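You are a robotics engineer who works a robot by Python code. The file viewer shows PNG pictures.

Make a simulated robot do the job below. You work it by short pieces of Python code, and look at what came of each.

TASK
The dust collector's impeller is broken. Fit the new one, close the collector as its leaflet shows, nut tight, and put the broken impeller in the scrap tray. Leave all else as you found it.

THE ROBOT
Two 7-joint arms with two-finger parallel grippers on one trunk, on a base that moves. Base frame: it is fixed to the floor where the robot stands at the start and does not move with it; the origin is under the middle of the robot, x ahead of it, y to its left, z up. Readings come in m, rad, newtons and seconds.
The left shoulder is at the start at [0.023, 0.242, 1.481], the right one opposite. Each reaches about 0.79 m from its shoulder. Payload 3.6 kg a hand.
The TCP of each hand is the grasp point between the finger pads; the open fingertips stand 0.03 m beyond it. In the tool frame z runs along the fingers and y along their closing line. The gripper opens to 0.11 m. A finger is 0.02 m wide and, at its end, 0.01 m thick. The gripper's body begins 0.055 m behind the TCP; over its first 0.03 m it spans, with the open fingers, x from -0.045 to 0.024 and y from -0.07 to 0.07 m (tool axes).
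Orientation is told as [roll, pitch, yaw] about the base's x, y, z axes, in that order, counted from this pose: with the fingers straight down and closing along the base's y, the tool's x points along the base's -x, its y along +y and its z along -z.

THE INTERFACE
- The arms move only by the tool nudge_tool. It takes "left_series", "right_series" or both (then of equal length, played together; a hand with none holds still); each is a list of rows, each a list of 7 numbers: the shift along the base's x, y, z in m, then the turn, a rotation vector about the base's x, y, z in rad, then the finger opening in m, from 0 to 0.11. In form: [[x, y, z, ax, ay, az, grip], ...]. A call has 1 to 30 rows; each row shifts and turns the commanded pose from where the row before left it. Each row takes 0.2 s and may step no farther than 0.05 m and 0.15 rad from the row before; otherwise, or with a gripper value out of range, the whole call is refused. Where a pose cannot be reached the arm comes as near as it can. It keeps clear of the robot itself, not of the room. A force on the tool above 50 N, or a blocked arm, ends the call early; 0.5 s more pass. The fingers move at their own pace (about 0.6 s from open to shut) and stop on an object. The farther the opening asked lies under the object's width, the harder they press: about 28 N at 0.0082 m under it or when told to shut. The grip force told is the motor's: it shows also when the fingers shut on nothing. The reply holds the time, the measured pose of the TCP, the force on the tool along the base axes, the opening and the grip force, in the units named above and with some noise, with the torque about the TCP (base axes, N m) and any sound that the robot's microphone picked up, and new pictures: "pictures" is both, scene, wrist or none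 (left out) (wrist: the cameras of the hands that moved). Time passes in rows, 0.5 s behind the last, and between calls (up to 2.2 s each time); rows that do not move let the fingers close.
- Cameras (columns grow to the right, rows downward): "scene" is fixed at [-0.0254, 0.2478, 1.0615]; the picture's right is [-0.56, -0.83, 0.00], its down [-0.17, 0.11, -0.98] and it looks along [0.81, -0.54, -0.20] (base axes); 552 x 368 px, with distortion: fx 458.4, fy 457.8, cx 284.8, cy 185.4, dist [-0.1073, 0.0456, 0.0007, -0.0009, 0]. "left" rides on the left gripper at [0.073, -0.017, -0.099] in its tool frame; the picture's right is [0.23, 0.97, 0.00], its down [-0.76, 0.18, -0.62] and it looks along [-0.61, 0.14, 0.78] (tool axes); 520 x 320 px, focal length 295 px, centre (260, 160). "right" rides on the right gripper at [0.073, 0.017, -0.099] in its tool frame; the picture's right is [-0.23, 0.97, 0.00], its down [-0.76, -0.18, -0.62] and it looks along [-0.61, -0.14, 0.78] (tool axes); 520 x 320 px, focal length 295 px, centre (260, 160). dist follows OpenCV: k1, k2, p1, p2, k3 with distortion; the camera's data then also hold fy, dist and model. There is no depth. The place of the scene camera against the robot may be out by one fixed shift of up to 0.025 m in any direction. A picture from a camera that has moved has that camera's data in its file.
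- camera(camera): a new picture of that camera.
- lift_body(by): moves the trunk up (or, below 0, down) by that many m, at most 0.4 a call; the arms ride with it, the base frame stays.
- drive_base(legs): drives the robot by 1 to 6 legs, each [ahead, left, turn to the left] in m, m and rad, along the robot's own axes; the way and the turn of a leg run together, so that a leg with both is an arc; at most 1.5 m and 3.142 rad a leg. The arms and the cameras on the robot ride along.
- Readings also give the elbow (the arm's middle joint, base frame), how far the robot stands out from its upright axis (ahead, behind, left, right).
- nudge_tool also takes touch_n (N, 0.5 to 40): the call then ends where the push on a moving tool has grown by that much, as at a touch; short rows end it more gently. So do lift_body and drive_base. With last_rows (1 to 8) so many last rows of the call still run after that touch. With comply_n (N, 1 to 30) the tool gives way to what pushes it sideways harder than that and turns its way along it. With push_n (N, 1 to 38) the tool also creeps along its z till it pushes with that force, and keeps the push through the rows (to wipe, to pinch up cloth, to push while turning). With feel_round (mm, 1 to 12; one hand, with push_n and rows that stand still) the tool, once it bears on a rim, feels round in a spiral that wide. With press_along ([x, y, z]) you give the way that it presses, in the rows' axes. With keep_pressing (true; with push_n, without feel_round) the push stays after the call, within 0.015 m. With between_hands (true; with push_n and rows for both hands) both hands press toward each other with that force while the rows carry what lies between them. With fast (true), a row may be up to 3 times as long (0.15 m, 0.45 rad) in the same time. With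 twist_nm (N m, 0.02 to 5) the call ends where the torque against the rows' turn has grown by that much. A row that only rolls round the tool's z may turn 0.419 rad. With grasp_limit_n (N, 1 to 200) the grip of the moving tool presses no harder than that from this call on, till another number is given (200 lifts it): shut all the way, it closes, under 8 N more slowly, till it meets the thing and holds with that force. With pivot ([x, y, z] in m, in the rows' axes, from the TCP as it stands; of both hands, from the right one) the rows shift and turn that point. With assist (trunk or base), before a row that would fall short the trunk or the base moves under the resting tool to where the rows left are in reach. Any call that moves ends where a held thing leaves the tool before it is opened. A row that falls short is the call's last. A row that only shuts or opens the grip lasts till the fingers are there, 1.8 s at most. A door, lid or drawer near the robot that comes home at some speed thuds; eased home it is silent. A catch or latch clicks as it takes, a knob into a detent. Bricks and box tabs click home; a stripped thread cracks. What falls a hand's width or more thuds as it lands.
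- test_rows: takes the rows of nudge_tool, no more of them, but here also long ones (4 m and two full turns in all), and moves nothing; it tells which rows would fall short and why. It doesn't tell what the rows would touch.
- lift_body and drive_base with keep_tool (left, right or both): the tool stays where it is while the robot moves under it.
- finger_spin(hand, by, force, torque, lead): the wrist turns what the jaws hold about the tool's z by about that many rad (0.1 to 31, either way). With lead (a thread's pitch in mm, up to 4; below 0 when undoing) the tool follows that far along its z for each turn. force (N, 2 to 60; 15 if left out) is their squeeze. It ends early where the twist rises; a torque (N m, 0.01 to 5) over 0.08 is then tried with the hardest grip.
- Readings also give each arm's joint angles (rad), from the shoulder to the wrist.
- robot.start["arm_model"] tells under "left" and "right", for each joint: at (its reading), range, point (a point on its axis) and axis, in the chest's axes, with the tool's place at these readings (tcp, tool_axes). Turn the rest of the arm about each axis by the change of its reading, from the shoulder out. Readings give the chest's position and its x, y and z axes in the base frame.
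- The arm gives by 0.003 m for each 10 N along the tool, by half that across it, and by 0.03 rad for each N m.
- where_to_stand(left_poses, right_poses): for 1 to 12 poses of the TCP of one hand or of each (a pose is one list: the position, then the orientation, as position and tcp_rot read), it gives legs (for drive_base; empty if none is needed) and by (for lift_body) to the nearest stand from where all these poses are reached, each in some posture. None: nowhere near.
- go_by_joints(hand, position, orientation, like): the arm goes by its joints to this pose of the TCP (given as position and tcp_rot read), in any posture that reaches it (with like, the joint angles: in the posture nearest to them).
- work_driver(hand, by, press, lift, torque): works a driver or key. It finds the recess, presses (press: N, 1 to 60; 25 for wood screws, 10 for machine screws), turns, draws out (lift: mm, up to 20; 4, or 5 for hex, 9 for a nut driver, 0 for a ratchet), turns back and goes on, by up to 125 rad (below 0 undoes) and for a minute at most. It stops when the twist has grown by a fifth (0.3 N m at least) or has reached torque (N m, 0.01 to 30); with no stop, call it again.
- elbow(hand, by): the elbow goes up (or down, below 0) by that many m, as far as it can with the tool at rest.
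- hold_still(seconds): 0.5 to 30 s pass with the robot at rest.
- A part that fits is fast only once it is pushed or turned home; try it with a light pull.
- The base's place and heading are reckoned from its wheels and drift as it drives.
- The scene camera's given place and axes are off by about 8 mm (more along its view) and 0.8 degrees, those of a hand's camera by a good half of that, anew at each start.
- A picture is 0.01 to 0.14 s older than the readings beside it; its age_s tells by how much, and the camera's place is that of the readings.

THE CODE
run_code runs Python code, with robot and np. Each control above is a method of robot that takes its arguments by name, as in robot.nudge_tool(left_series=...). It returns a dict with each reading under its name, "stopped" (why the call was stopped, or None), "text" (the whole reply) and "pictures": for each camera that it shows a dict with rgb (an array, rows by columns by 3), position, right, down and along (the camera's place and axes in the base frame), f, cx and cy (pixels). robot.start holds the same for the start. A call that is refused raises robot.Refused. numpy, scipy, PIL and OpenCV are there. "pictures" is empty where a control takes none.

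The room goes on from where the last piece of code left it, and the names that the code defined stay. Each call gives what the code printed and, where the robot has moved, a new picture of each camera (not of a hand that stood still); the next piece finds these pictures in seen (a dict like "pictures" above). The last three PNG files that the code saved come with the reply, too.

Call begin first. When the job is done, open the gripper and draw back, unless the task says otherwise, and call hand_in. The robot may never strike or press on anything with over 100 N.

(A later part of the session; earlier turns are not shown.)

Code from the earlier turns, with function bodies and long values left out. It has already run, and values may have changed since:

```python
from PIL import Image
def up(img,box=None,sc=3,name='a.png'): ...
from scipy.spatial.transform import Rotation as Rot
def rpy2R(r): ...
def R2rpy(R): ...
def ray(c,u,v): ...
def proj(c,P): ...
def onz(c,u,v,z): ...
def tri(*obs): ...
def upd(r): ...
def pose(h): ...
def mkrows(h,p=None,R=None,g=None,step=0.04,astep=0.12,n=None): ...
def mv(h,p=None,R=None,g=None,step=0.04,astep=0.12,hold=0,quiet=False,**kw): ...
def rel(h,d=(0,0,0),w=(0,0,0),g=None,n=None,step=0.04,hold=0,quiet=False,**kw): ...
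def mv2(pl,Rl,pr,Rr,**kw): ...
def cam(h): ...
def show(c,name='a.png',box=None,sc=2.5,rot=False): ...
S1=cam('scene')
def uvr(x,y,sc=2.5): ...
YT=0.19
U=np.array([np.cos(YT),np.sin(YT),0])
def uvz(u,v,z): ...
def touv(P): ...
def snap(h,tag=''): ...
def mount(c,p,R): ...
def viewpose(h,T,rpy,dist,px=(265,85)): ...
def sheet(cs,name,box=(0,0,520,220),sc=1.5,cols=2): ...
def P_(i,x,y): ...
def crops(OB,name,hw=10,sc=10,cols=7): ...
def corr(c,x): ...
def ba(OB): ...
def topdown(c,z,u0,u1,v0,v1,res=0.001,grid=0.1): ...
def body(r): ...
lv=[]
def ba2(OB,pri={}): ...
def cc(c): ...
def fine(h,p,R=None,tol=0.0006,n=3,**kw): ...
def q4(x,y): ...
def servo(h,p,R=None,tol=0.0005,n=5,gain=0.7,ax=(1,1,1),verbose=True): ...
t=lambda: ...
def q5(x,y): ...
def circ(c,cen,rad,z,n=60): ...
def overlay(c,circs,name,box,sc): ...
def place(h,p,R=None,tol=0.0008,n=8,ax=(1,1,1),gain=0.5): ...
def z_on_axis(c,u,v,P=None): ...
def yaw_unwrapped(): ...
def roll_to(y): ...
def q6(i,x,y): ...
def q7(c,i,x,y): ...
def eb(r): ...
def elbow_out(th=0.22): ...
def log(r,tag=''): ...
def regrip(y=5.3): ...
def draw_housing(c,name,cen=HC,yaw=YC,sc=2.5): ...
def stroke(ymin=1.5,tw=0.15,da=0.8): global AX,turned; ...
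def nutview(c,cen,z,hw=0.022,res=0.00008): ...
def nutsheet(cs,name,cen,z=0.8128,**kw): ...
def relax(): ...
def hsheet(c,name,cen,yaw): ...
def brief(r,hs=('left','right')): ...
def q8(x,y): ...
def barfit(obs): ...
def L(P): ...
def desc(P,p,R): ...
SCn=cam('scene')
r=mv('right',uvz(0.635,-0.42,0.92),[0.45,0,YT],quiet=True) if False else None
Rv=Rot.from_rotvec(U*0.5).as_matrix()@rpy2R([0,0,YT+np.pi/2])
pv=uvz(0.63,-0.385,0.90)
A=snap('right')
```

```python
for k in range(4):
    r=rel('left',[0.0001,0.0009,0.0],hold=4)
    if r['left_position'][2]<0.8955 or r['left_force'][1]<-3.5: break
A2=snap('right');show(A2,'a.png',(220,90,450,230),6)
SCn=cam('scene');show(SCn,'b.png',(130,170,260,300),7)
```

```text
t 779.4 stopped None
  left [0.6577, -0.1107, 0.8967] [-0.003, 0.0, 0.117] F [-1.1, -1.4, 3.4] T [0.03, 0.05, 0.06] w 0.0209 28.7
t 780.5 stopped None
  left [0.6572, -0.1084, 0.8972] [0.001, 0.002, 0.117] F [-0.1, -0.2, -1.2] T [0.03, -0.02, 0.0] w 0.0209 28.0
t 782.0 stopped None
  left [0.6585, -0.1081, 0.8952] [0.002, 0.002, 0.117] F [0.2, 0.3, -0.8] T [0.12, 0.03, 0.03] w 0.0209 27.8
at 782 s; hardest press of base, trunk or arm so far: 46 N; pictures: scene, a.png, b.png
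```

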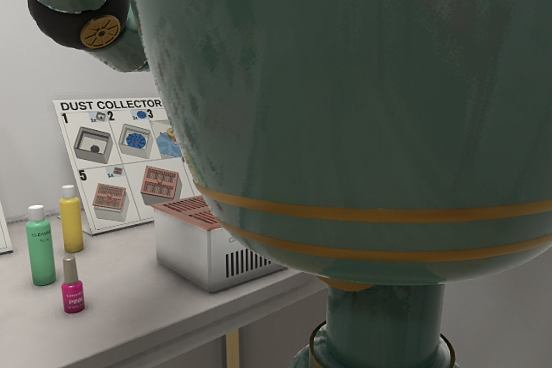

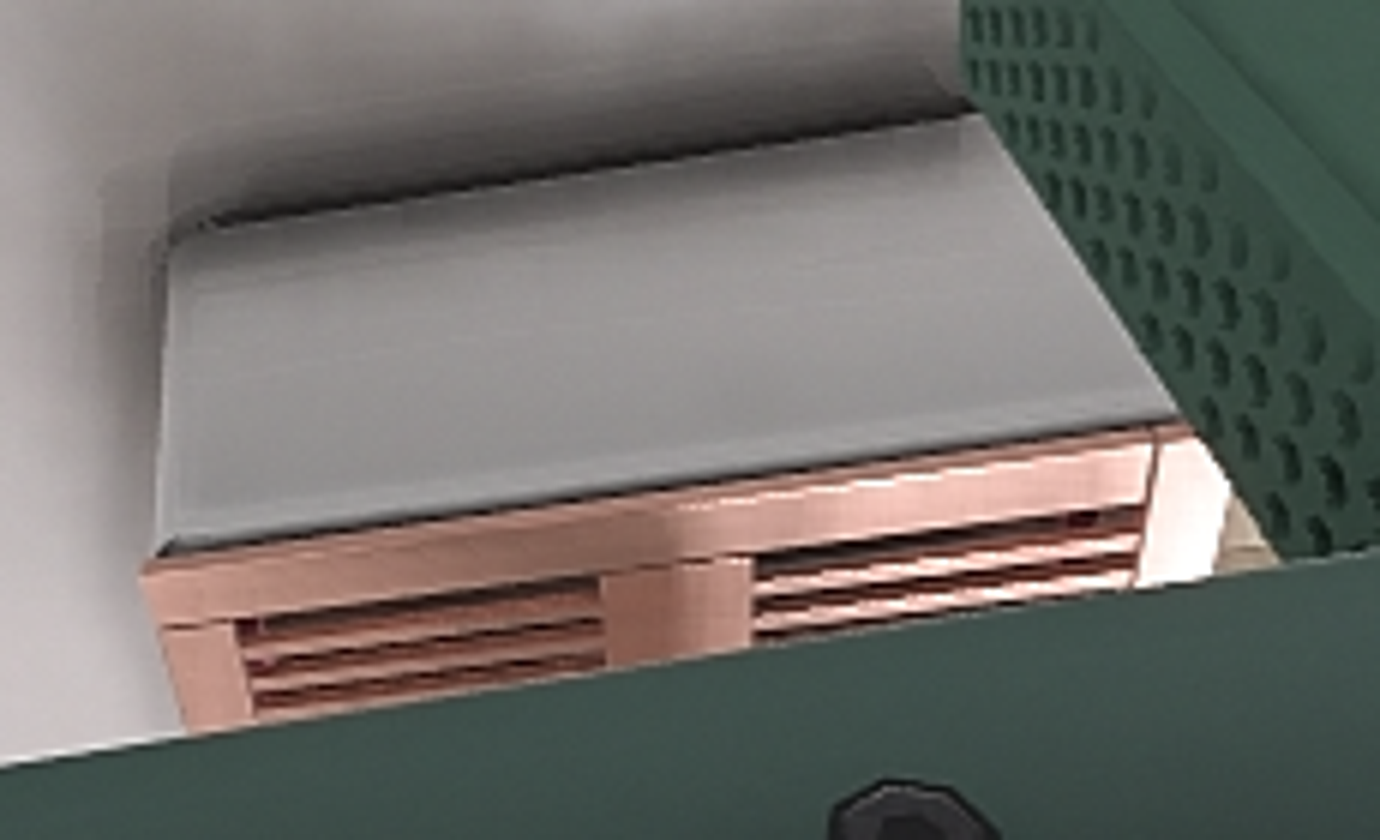

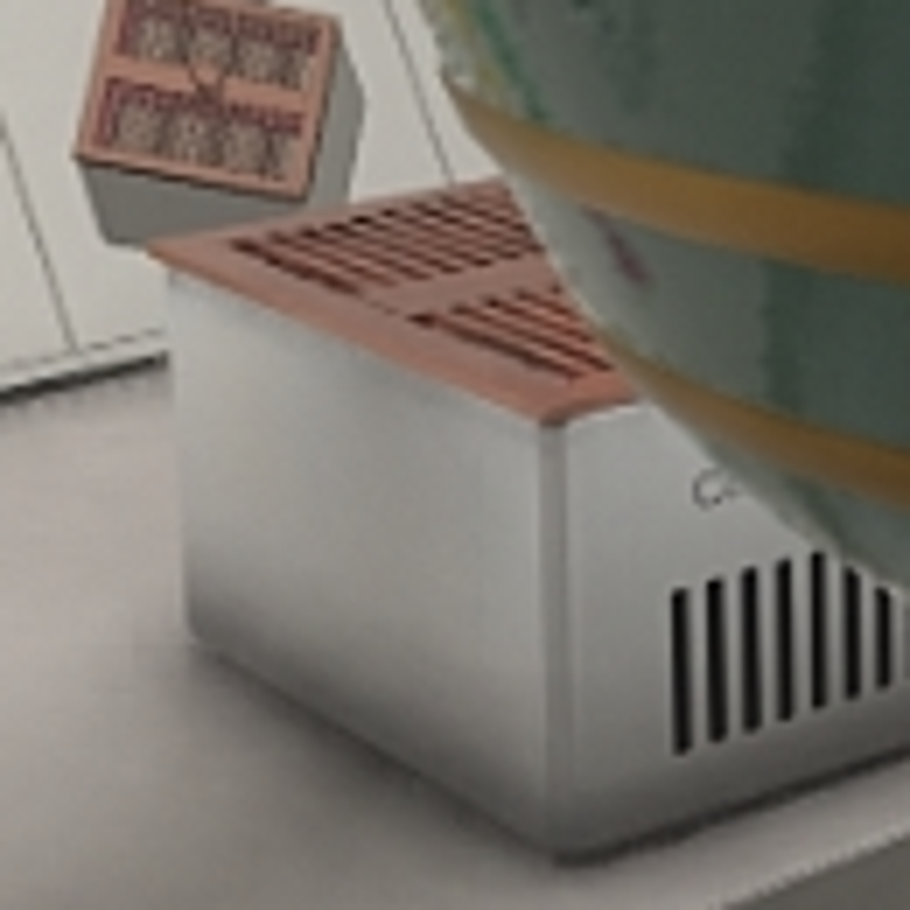

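```python
r=rel('left',[-0.0003,-0.0011,0.0],hold=4)
for k in range(3):
    r=rel('left',[0,0,-0.001],hold=4,touch_n=8)
    if r['left_force'][2]>3: break
A2=snap('right');show(A2,'a.png',(220,90,450,230),6)
SCn=cam('scene');show(SCn,'b.png',(130,170,260,300),7)
```

```text
t 783.1 stopped None
  left [0.6581, -0.1098, 0.8949] [0.005, 0.0, 0.117] F [0.2, 0.8, 0.0] T [0.16, 0.04, 0.0] w 0.0209 27.9
t 784.3 stopped None
  left [0.6583, -0.1098, 0.8946] [0.005, 0.002, 0.117] F [-0.1, -0.1, 2.6] T [0.08, -0.04, -0.03] w 0.0209 27.7
t 785.5 stopped None
  left [0.6583, -0.1098, 0.8946] [0.005, 0.002, 0.117] F [-1.1, 1.1, 2.4] T [0.14, -0.05, -0.04] w 0.0209 27.8
t 786.7 stopped None
  left [0.6582, -0.1098, 0.8946] [0.003, 0.0, 0.117] F [1.0, -0.1, 6.0] T [0.16, 0.05, -0.01] w 0.0209 27.8
at 787 s; hardest press of base, trunk or arm so far: 46 N; pictures: scene, a.png, b.png
```

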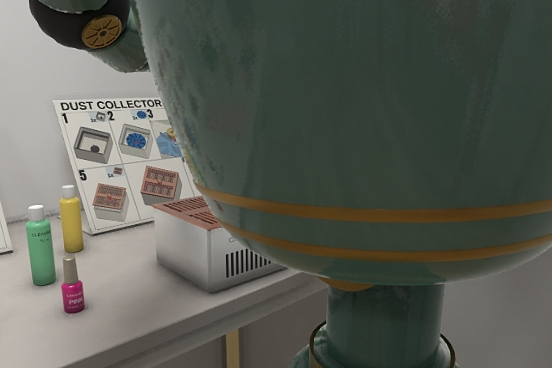

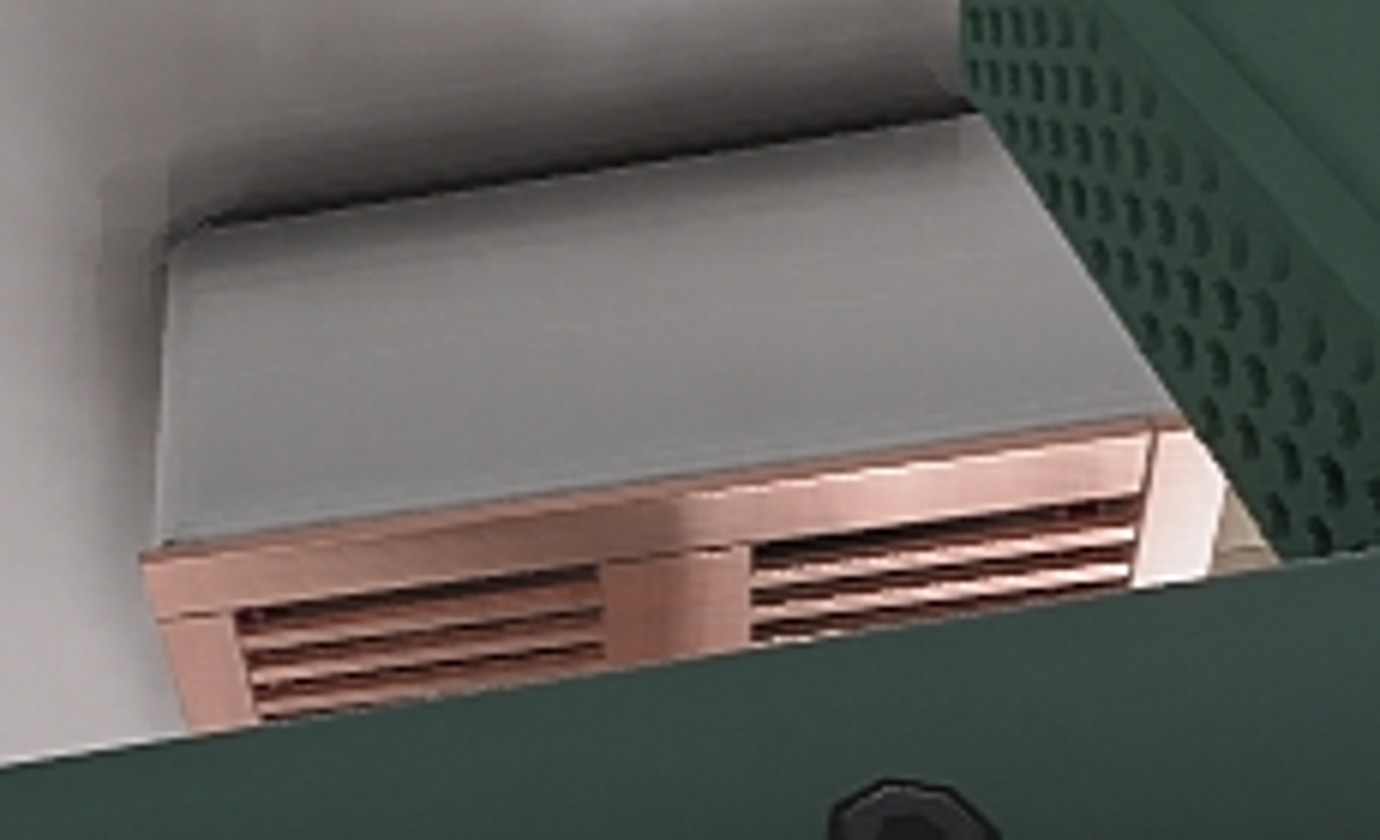

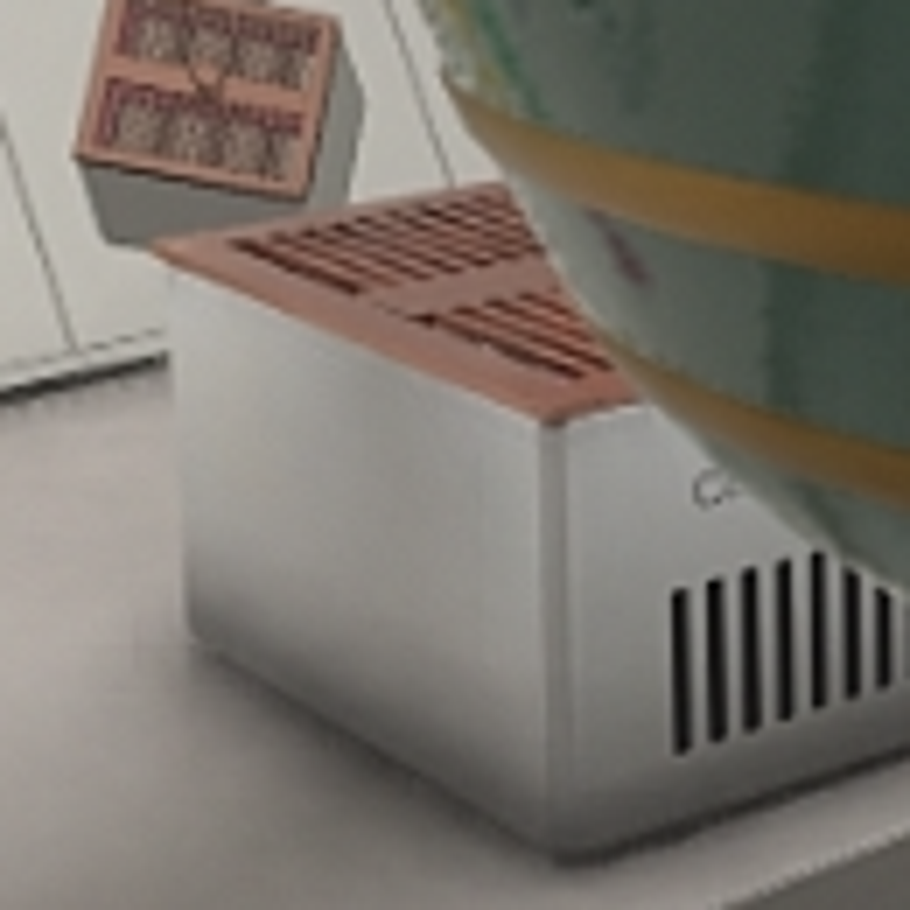

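```python
r=rel('left',[0,0,0.0018],hold=3)
r=rel('left',g=0.045,hold=2)
r=rel('left',[0,0,0.09],step=0.02,hold=1)
r=mv('left',[0.6046,-0.1243,1.0614],[0,0,0.185],g=0.11,step=0.03,hold=3);body(r)
E0=snap('left')
r=mv('left',uvz(0.60,0.12,1.06),[0,0,YT],step=0.03,hold=2);body(r)
E1=snap('left')
r=upd(robot.lift_body(by=0.10));brief(r);body(r)
r=mv('right',uvz(0.66,-0.40,1.07),[0,0,YT+0.1],step=0.03,hold=3);body(r)
E2=snap('right')
sheet([lv[0],E0,E1,E2],'a.png',(0,0,520,240),1.5)
```

```text
t 787.6 stopped None
  left [0.6582, -0.1098, 0.8946] [0.003, 0.0, 0.117] F [-1.5, 0.6, 3.8] T [0.06, -0.03, -0.01] w 0.0209 28.6
t 789.0 stopped None
  left [0.6607, -0.1085, 0.8936] [0.002, 0.001, 0.116] F [0.3, 0.0, -0.4] T [-0.01, 0.01, -0.02] w 0.0447 0.1
t 790.4 stopped None
  left [0.6566, -0.1096, 0.9825] [0.002, 0.0, 0.118] F [0.7, -0.2, -0.5] T [0.0, -0.03, 0.0] w 0.0447 0.0
t 791.9 stopped None
  left [0.6041, -0.1218, 1.0606] [-0.002, 0.004, 0.182] F [-0.6, 0.1, -1.3] T [0.0, 0.02, 0.02] w 0.1098 0.0
  chest [0.2743, -0.0513, 1.3166] out [0.493, 0.32, 0.304, 0.485] elbL [0.5586 0.0513 1.1994] elbR [ 0.3925 -0.513   1.0803] base [0.2532, -0.0556, 0.189]
t 794.9 stopped None
  left [0.5697, 0.2294, 1.0594] [-0.002, -0.005, 0.199] F [0.4, -0.6, -0.9] T [0.03, -0.01, -0.01] w 0.1098 0.1
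  chest [0.2746, -0.0516, 1.3168] out [0.493, 0.32, 0.541, 0.485] elbL [0.4624 0.3669 1.2018] elbR [ 0.3925 -0.513   1.0803] base [0.2532, -0.0556, 0.189]
t 796.7 stopped None
  left [0.5695, 0.2297, 1.1606] [-0.001, -0.003, 0.199] F [0.3, -0.5, -0.4] T [0.01, 0.0, 0.0] w 0.1098 0.1
  right [0.7338, -0.3062, 1.0717] [0.002, 0.002, 1.764] F [-0.7, -0.7, 0.5] T [0.01, 0.01, -0.03] w 0.1098 0.0
  chest [0.2608, -0.0528, 1.419] out [0.493, 0.32, 0.54, 0.438] elbL [0.4657 0.3741 1.3697] elbR [ 0.3907 -0.4458  1.1533] base [0.2532, -0.0556, 0.189]
t 800.0 stopped None
  right [0.7249, -0.2693, 1.0704] [-0.002, 0.002, 0.285] F [0.5, 0.2, -0.2] T [-0.02, 0.01, -0.01] w 0.1098 0.1
  chest [0.2606, -0.0529, 1.4191] out [0.477, 0.32, 0.54, 0.397] elbL [0.4653 0.3738 1.3683] elbR [ 0.3959 -0.4355  1.1477] base [0.2532, -0.0556, 0.189]
at 800 s; hardest press of base, trunk or arm so far: 46 N; pictures: scene, right, left, a.png
```

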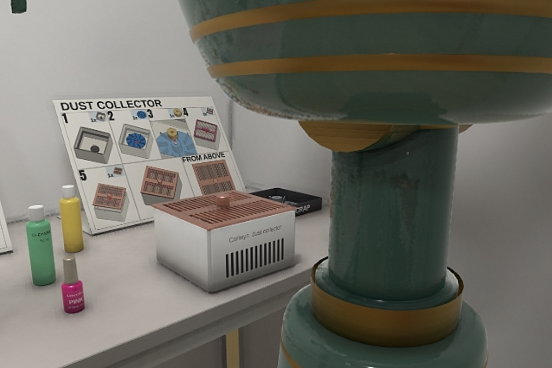

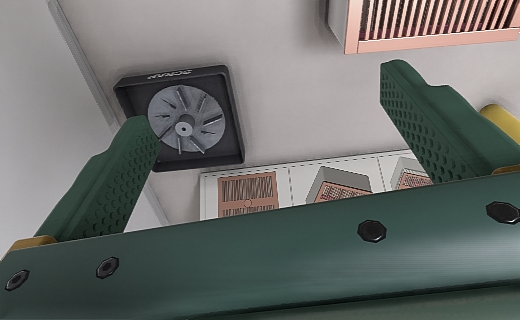

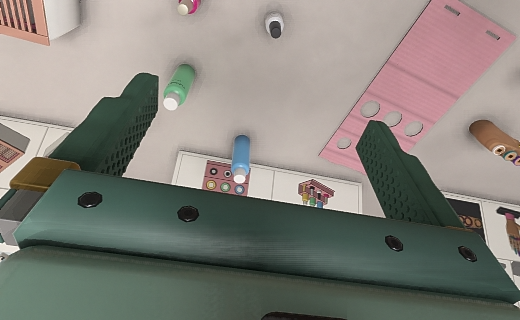

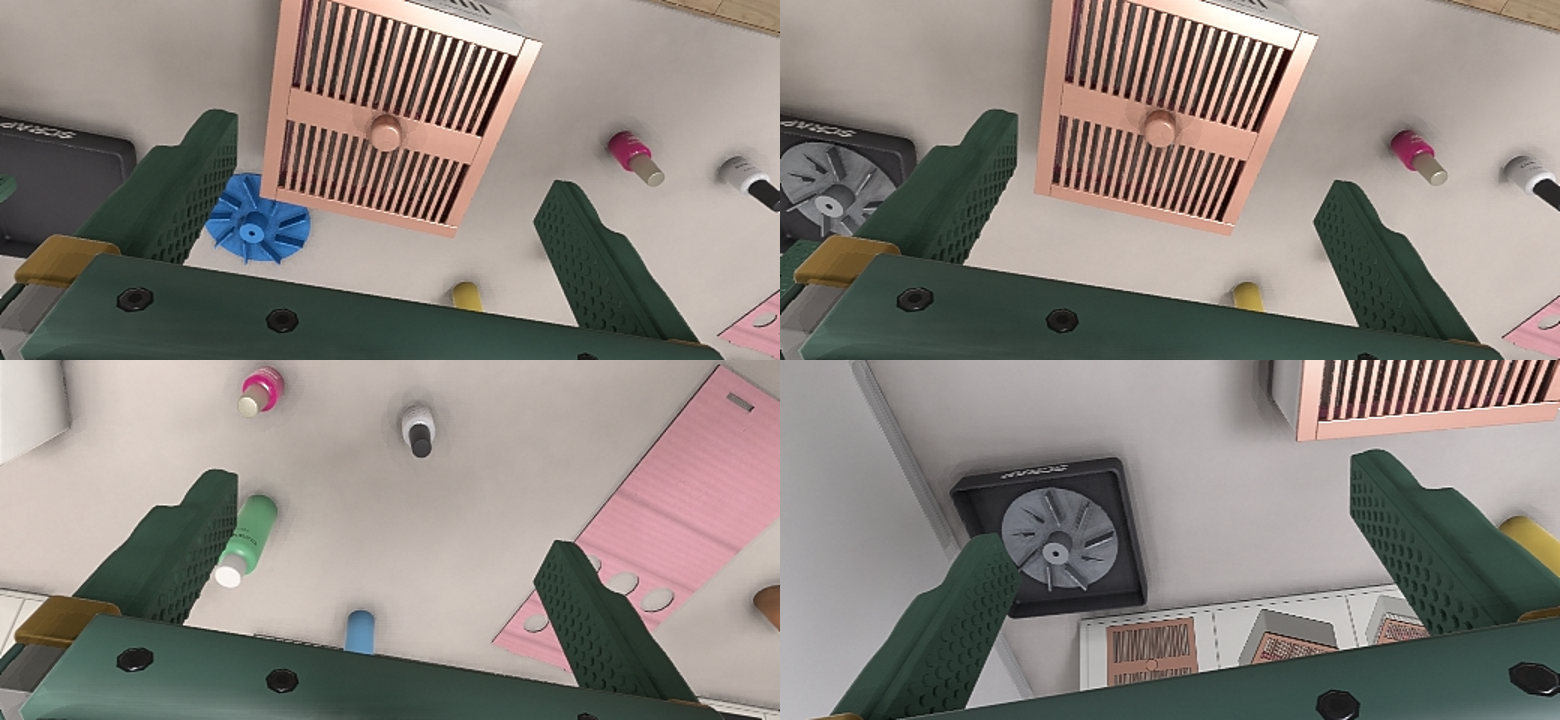

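```python
r=upd(robot.drive_base(legs=[[-0.235,0.10,0]]));brief(r);body(r)
SE=cam('scene')
sheet([S1,SE],'a.png',(130,160,370,300),3.2,2)
d=np.abs(SE['rgb'].astype(int)-S1['rgb'].astype(int)).max(2)
Image.fromarray(np.clip(d*3,0,255).astype(np.uint8)).resize((1104,736)).save('b.png')
```

```text
t 802.2 stopped None
  left [0.3123, 0.2863, 1.1617] [0.0, 0.0, 0.203] F [0.2, -1.2, -0.8] T [0.04, 0.02, 0.02] w 0.1098 0.1
  right [0.4685, -0.2114, 1.0694] [0.0, 0.001, 0.293] F [1.1, 0.3, 0.0] T [-0.02, -0.02, 0.02] w 0.1098 0.2
  chest [0.0061, 0.0017, 1.4196] out [0.478, 0.287, 0.539, 0.398] elbL [0.2239 0.4794 1.3686] elbR [ 0.1553 -0.3322  1.1479] base [-0.003, 0.002, 0.195]
at 802 s; hardest press of base, trunk or arm so far: 46 N; pictures: scene, right, left, a.png, b.png
```

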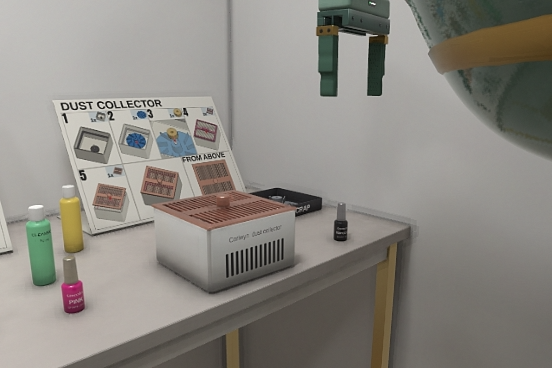

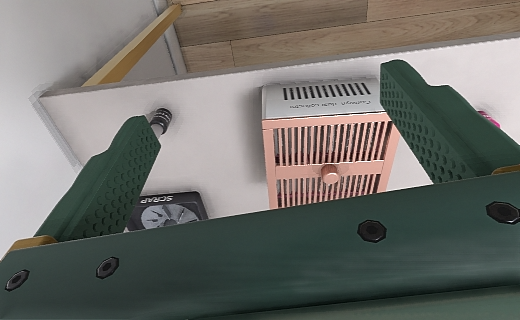

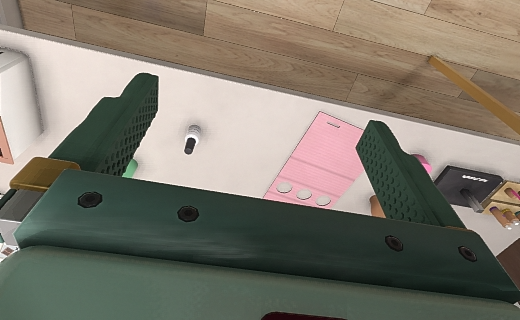

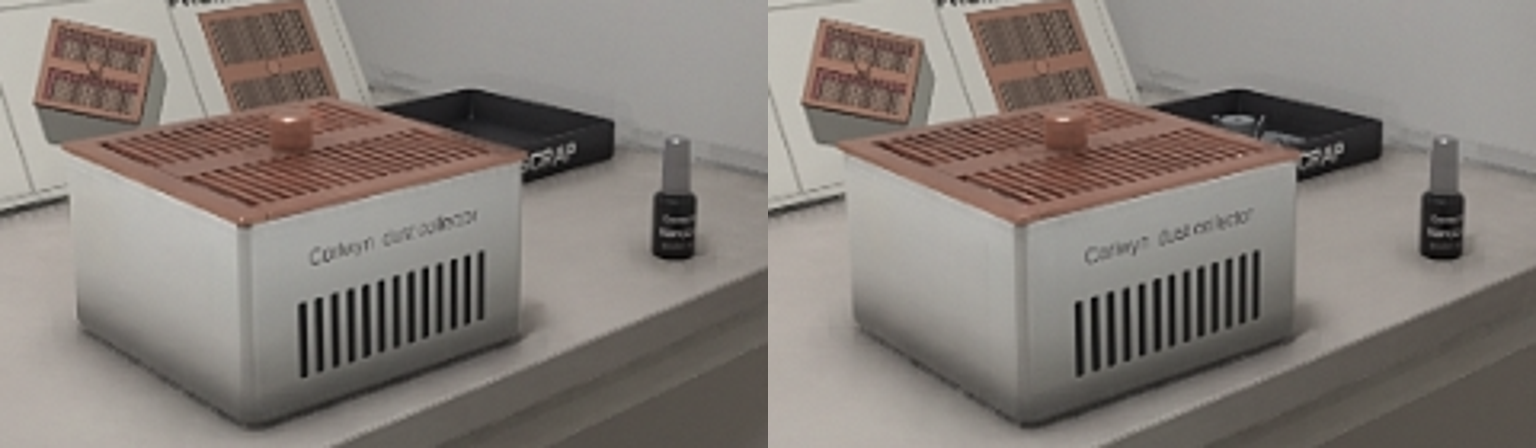

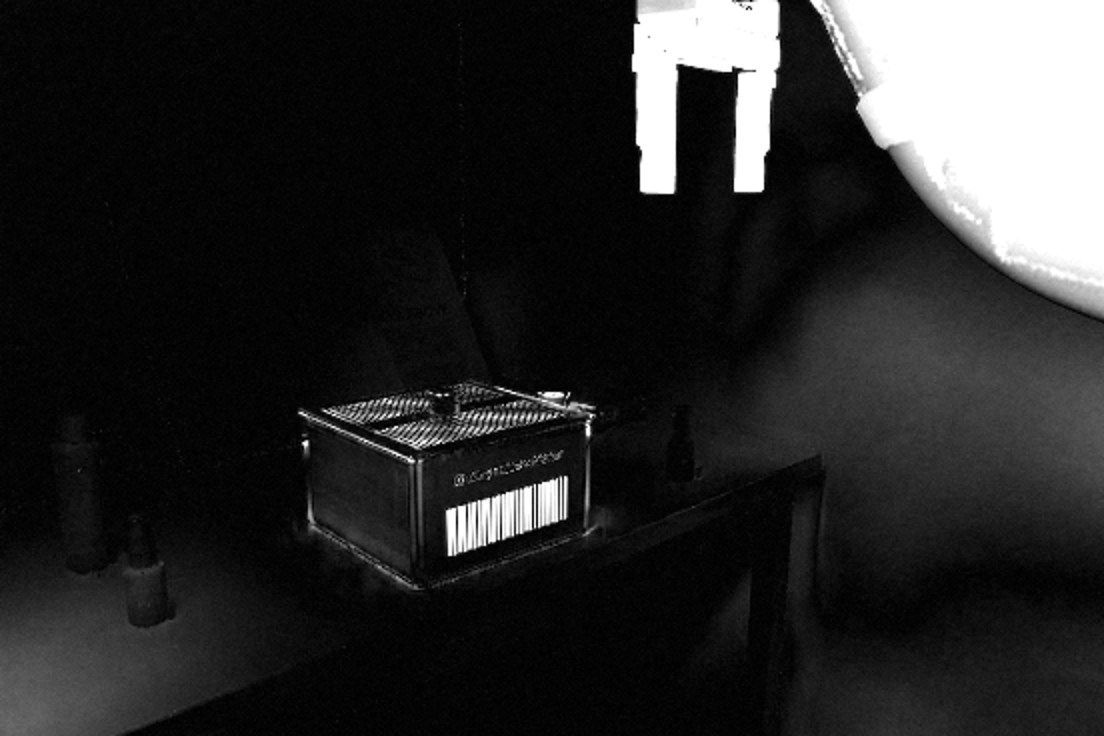

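```python
r=mv('left',[0.33,0.42,1.16],[0,0,YT+0.75],step=0.03,hold=2);body(r)
A=snap('left');show(A,'a.png',(100,40,440,230),4,rot=True)
```

```text
t 804.3 stopped None
  left [0.3318, 0.4216, 1.1616] [0.0, -0.008, 0.941] F [0.1, -0.1, -0.3] T [0.0, -0.03, 0.0] w 0.1098 0.1
  chest [0.0059, 0.0027, 1.4192] out [0.477, 0.286, 0.584, 0.397] elbL [0.1714 0.517  1.3848] elbR [ 0.1543 -0.3336  1.1494] base [-0.0026, 0.0019, 0.195]
at 804 s; hardest press of base, trunk or arm so far: 46 N; pictures: scene, left, a.png
```

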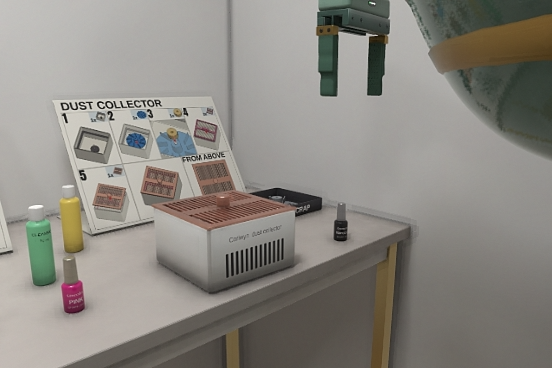

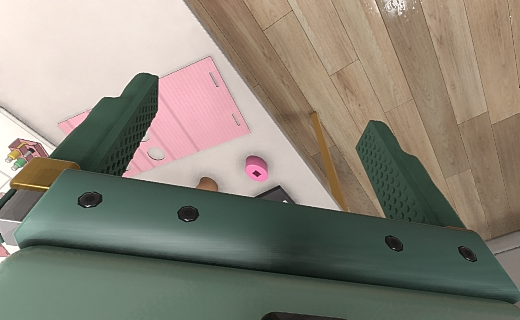

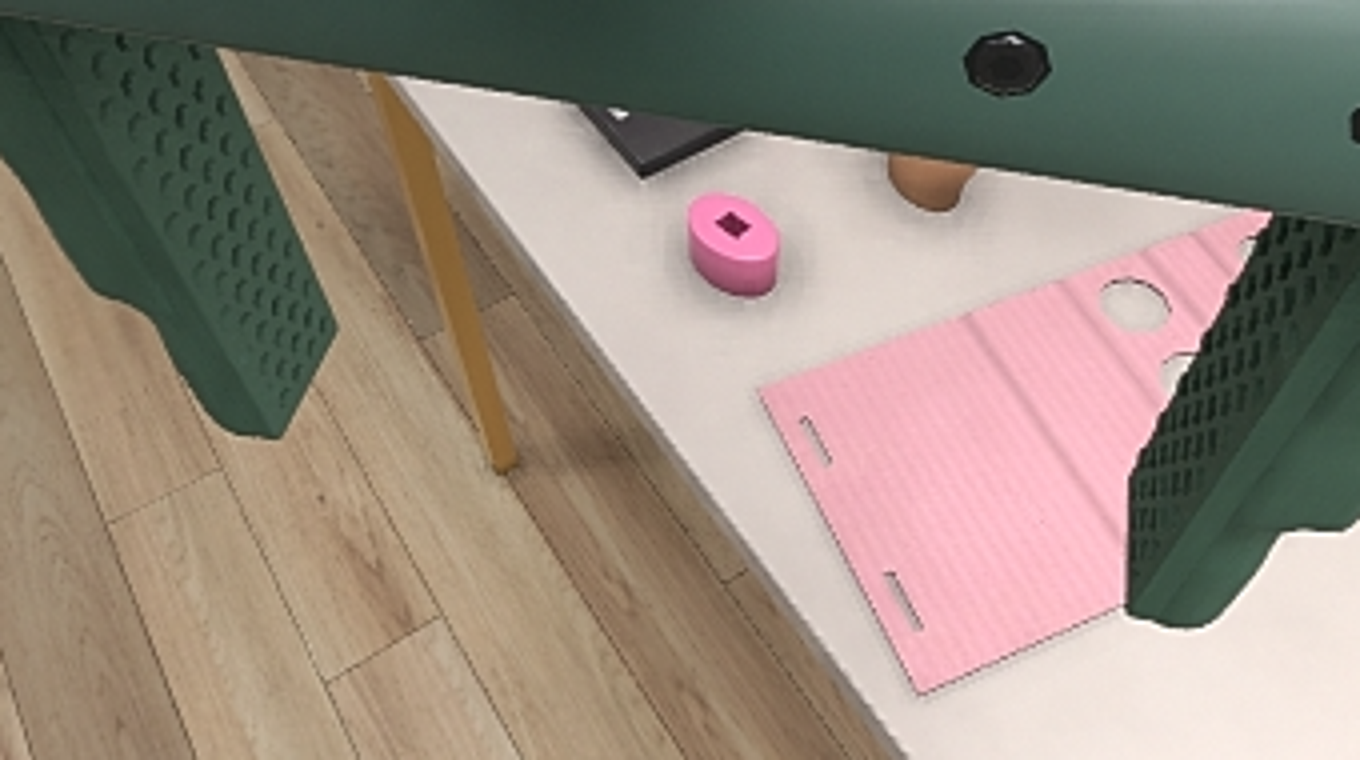

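Request:
hand_in()

```text
Handed in.
```

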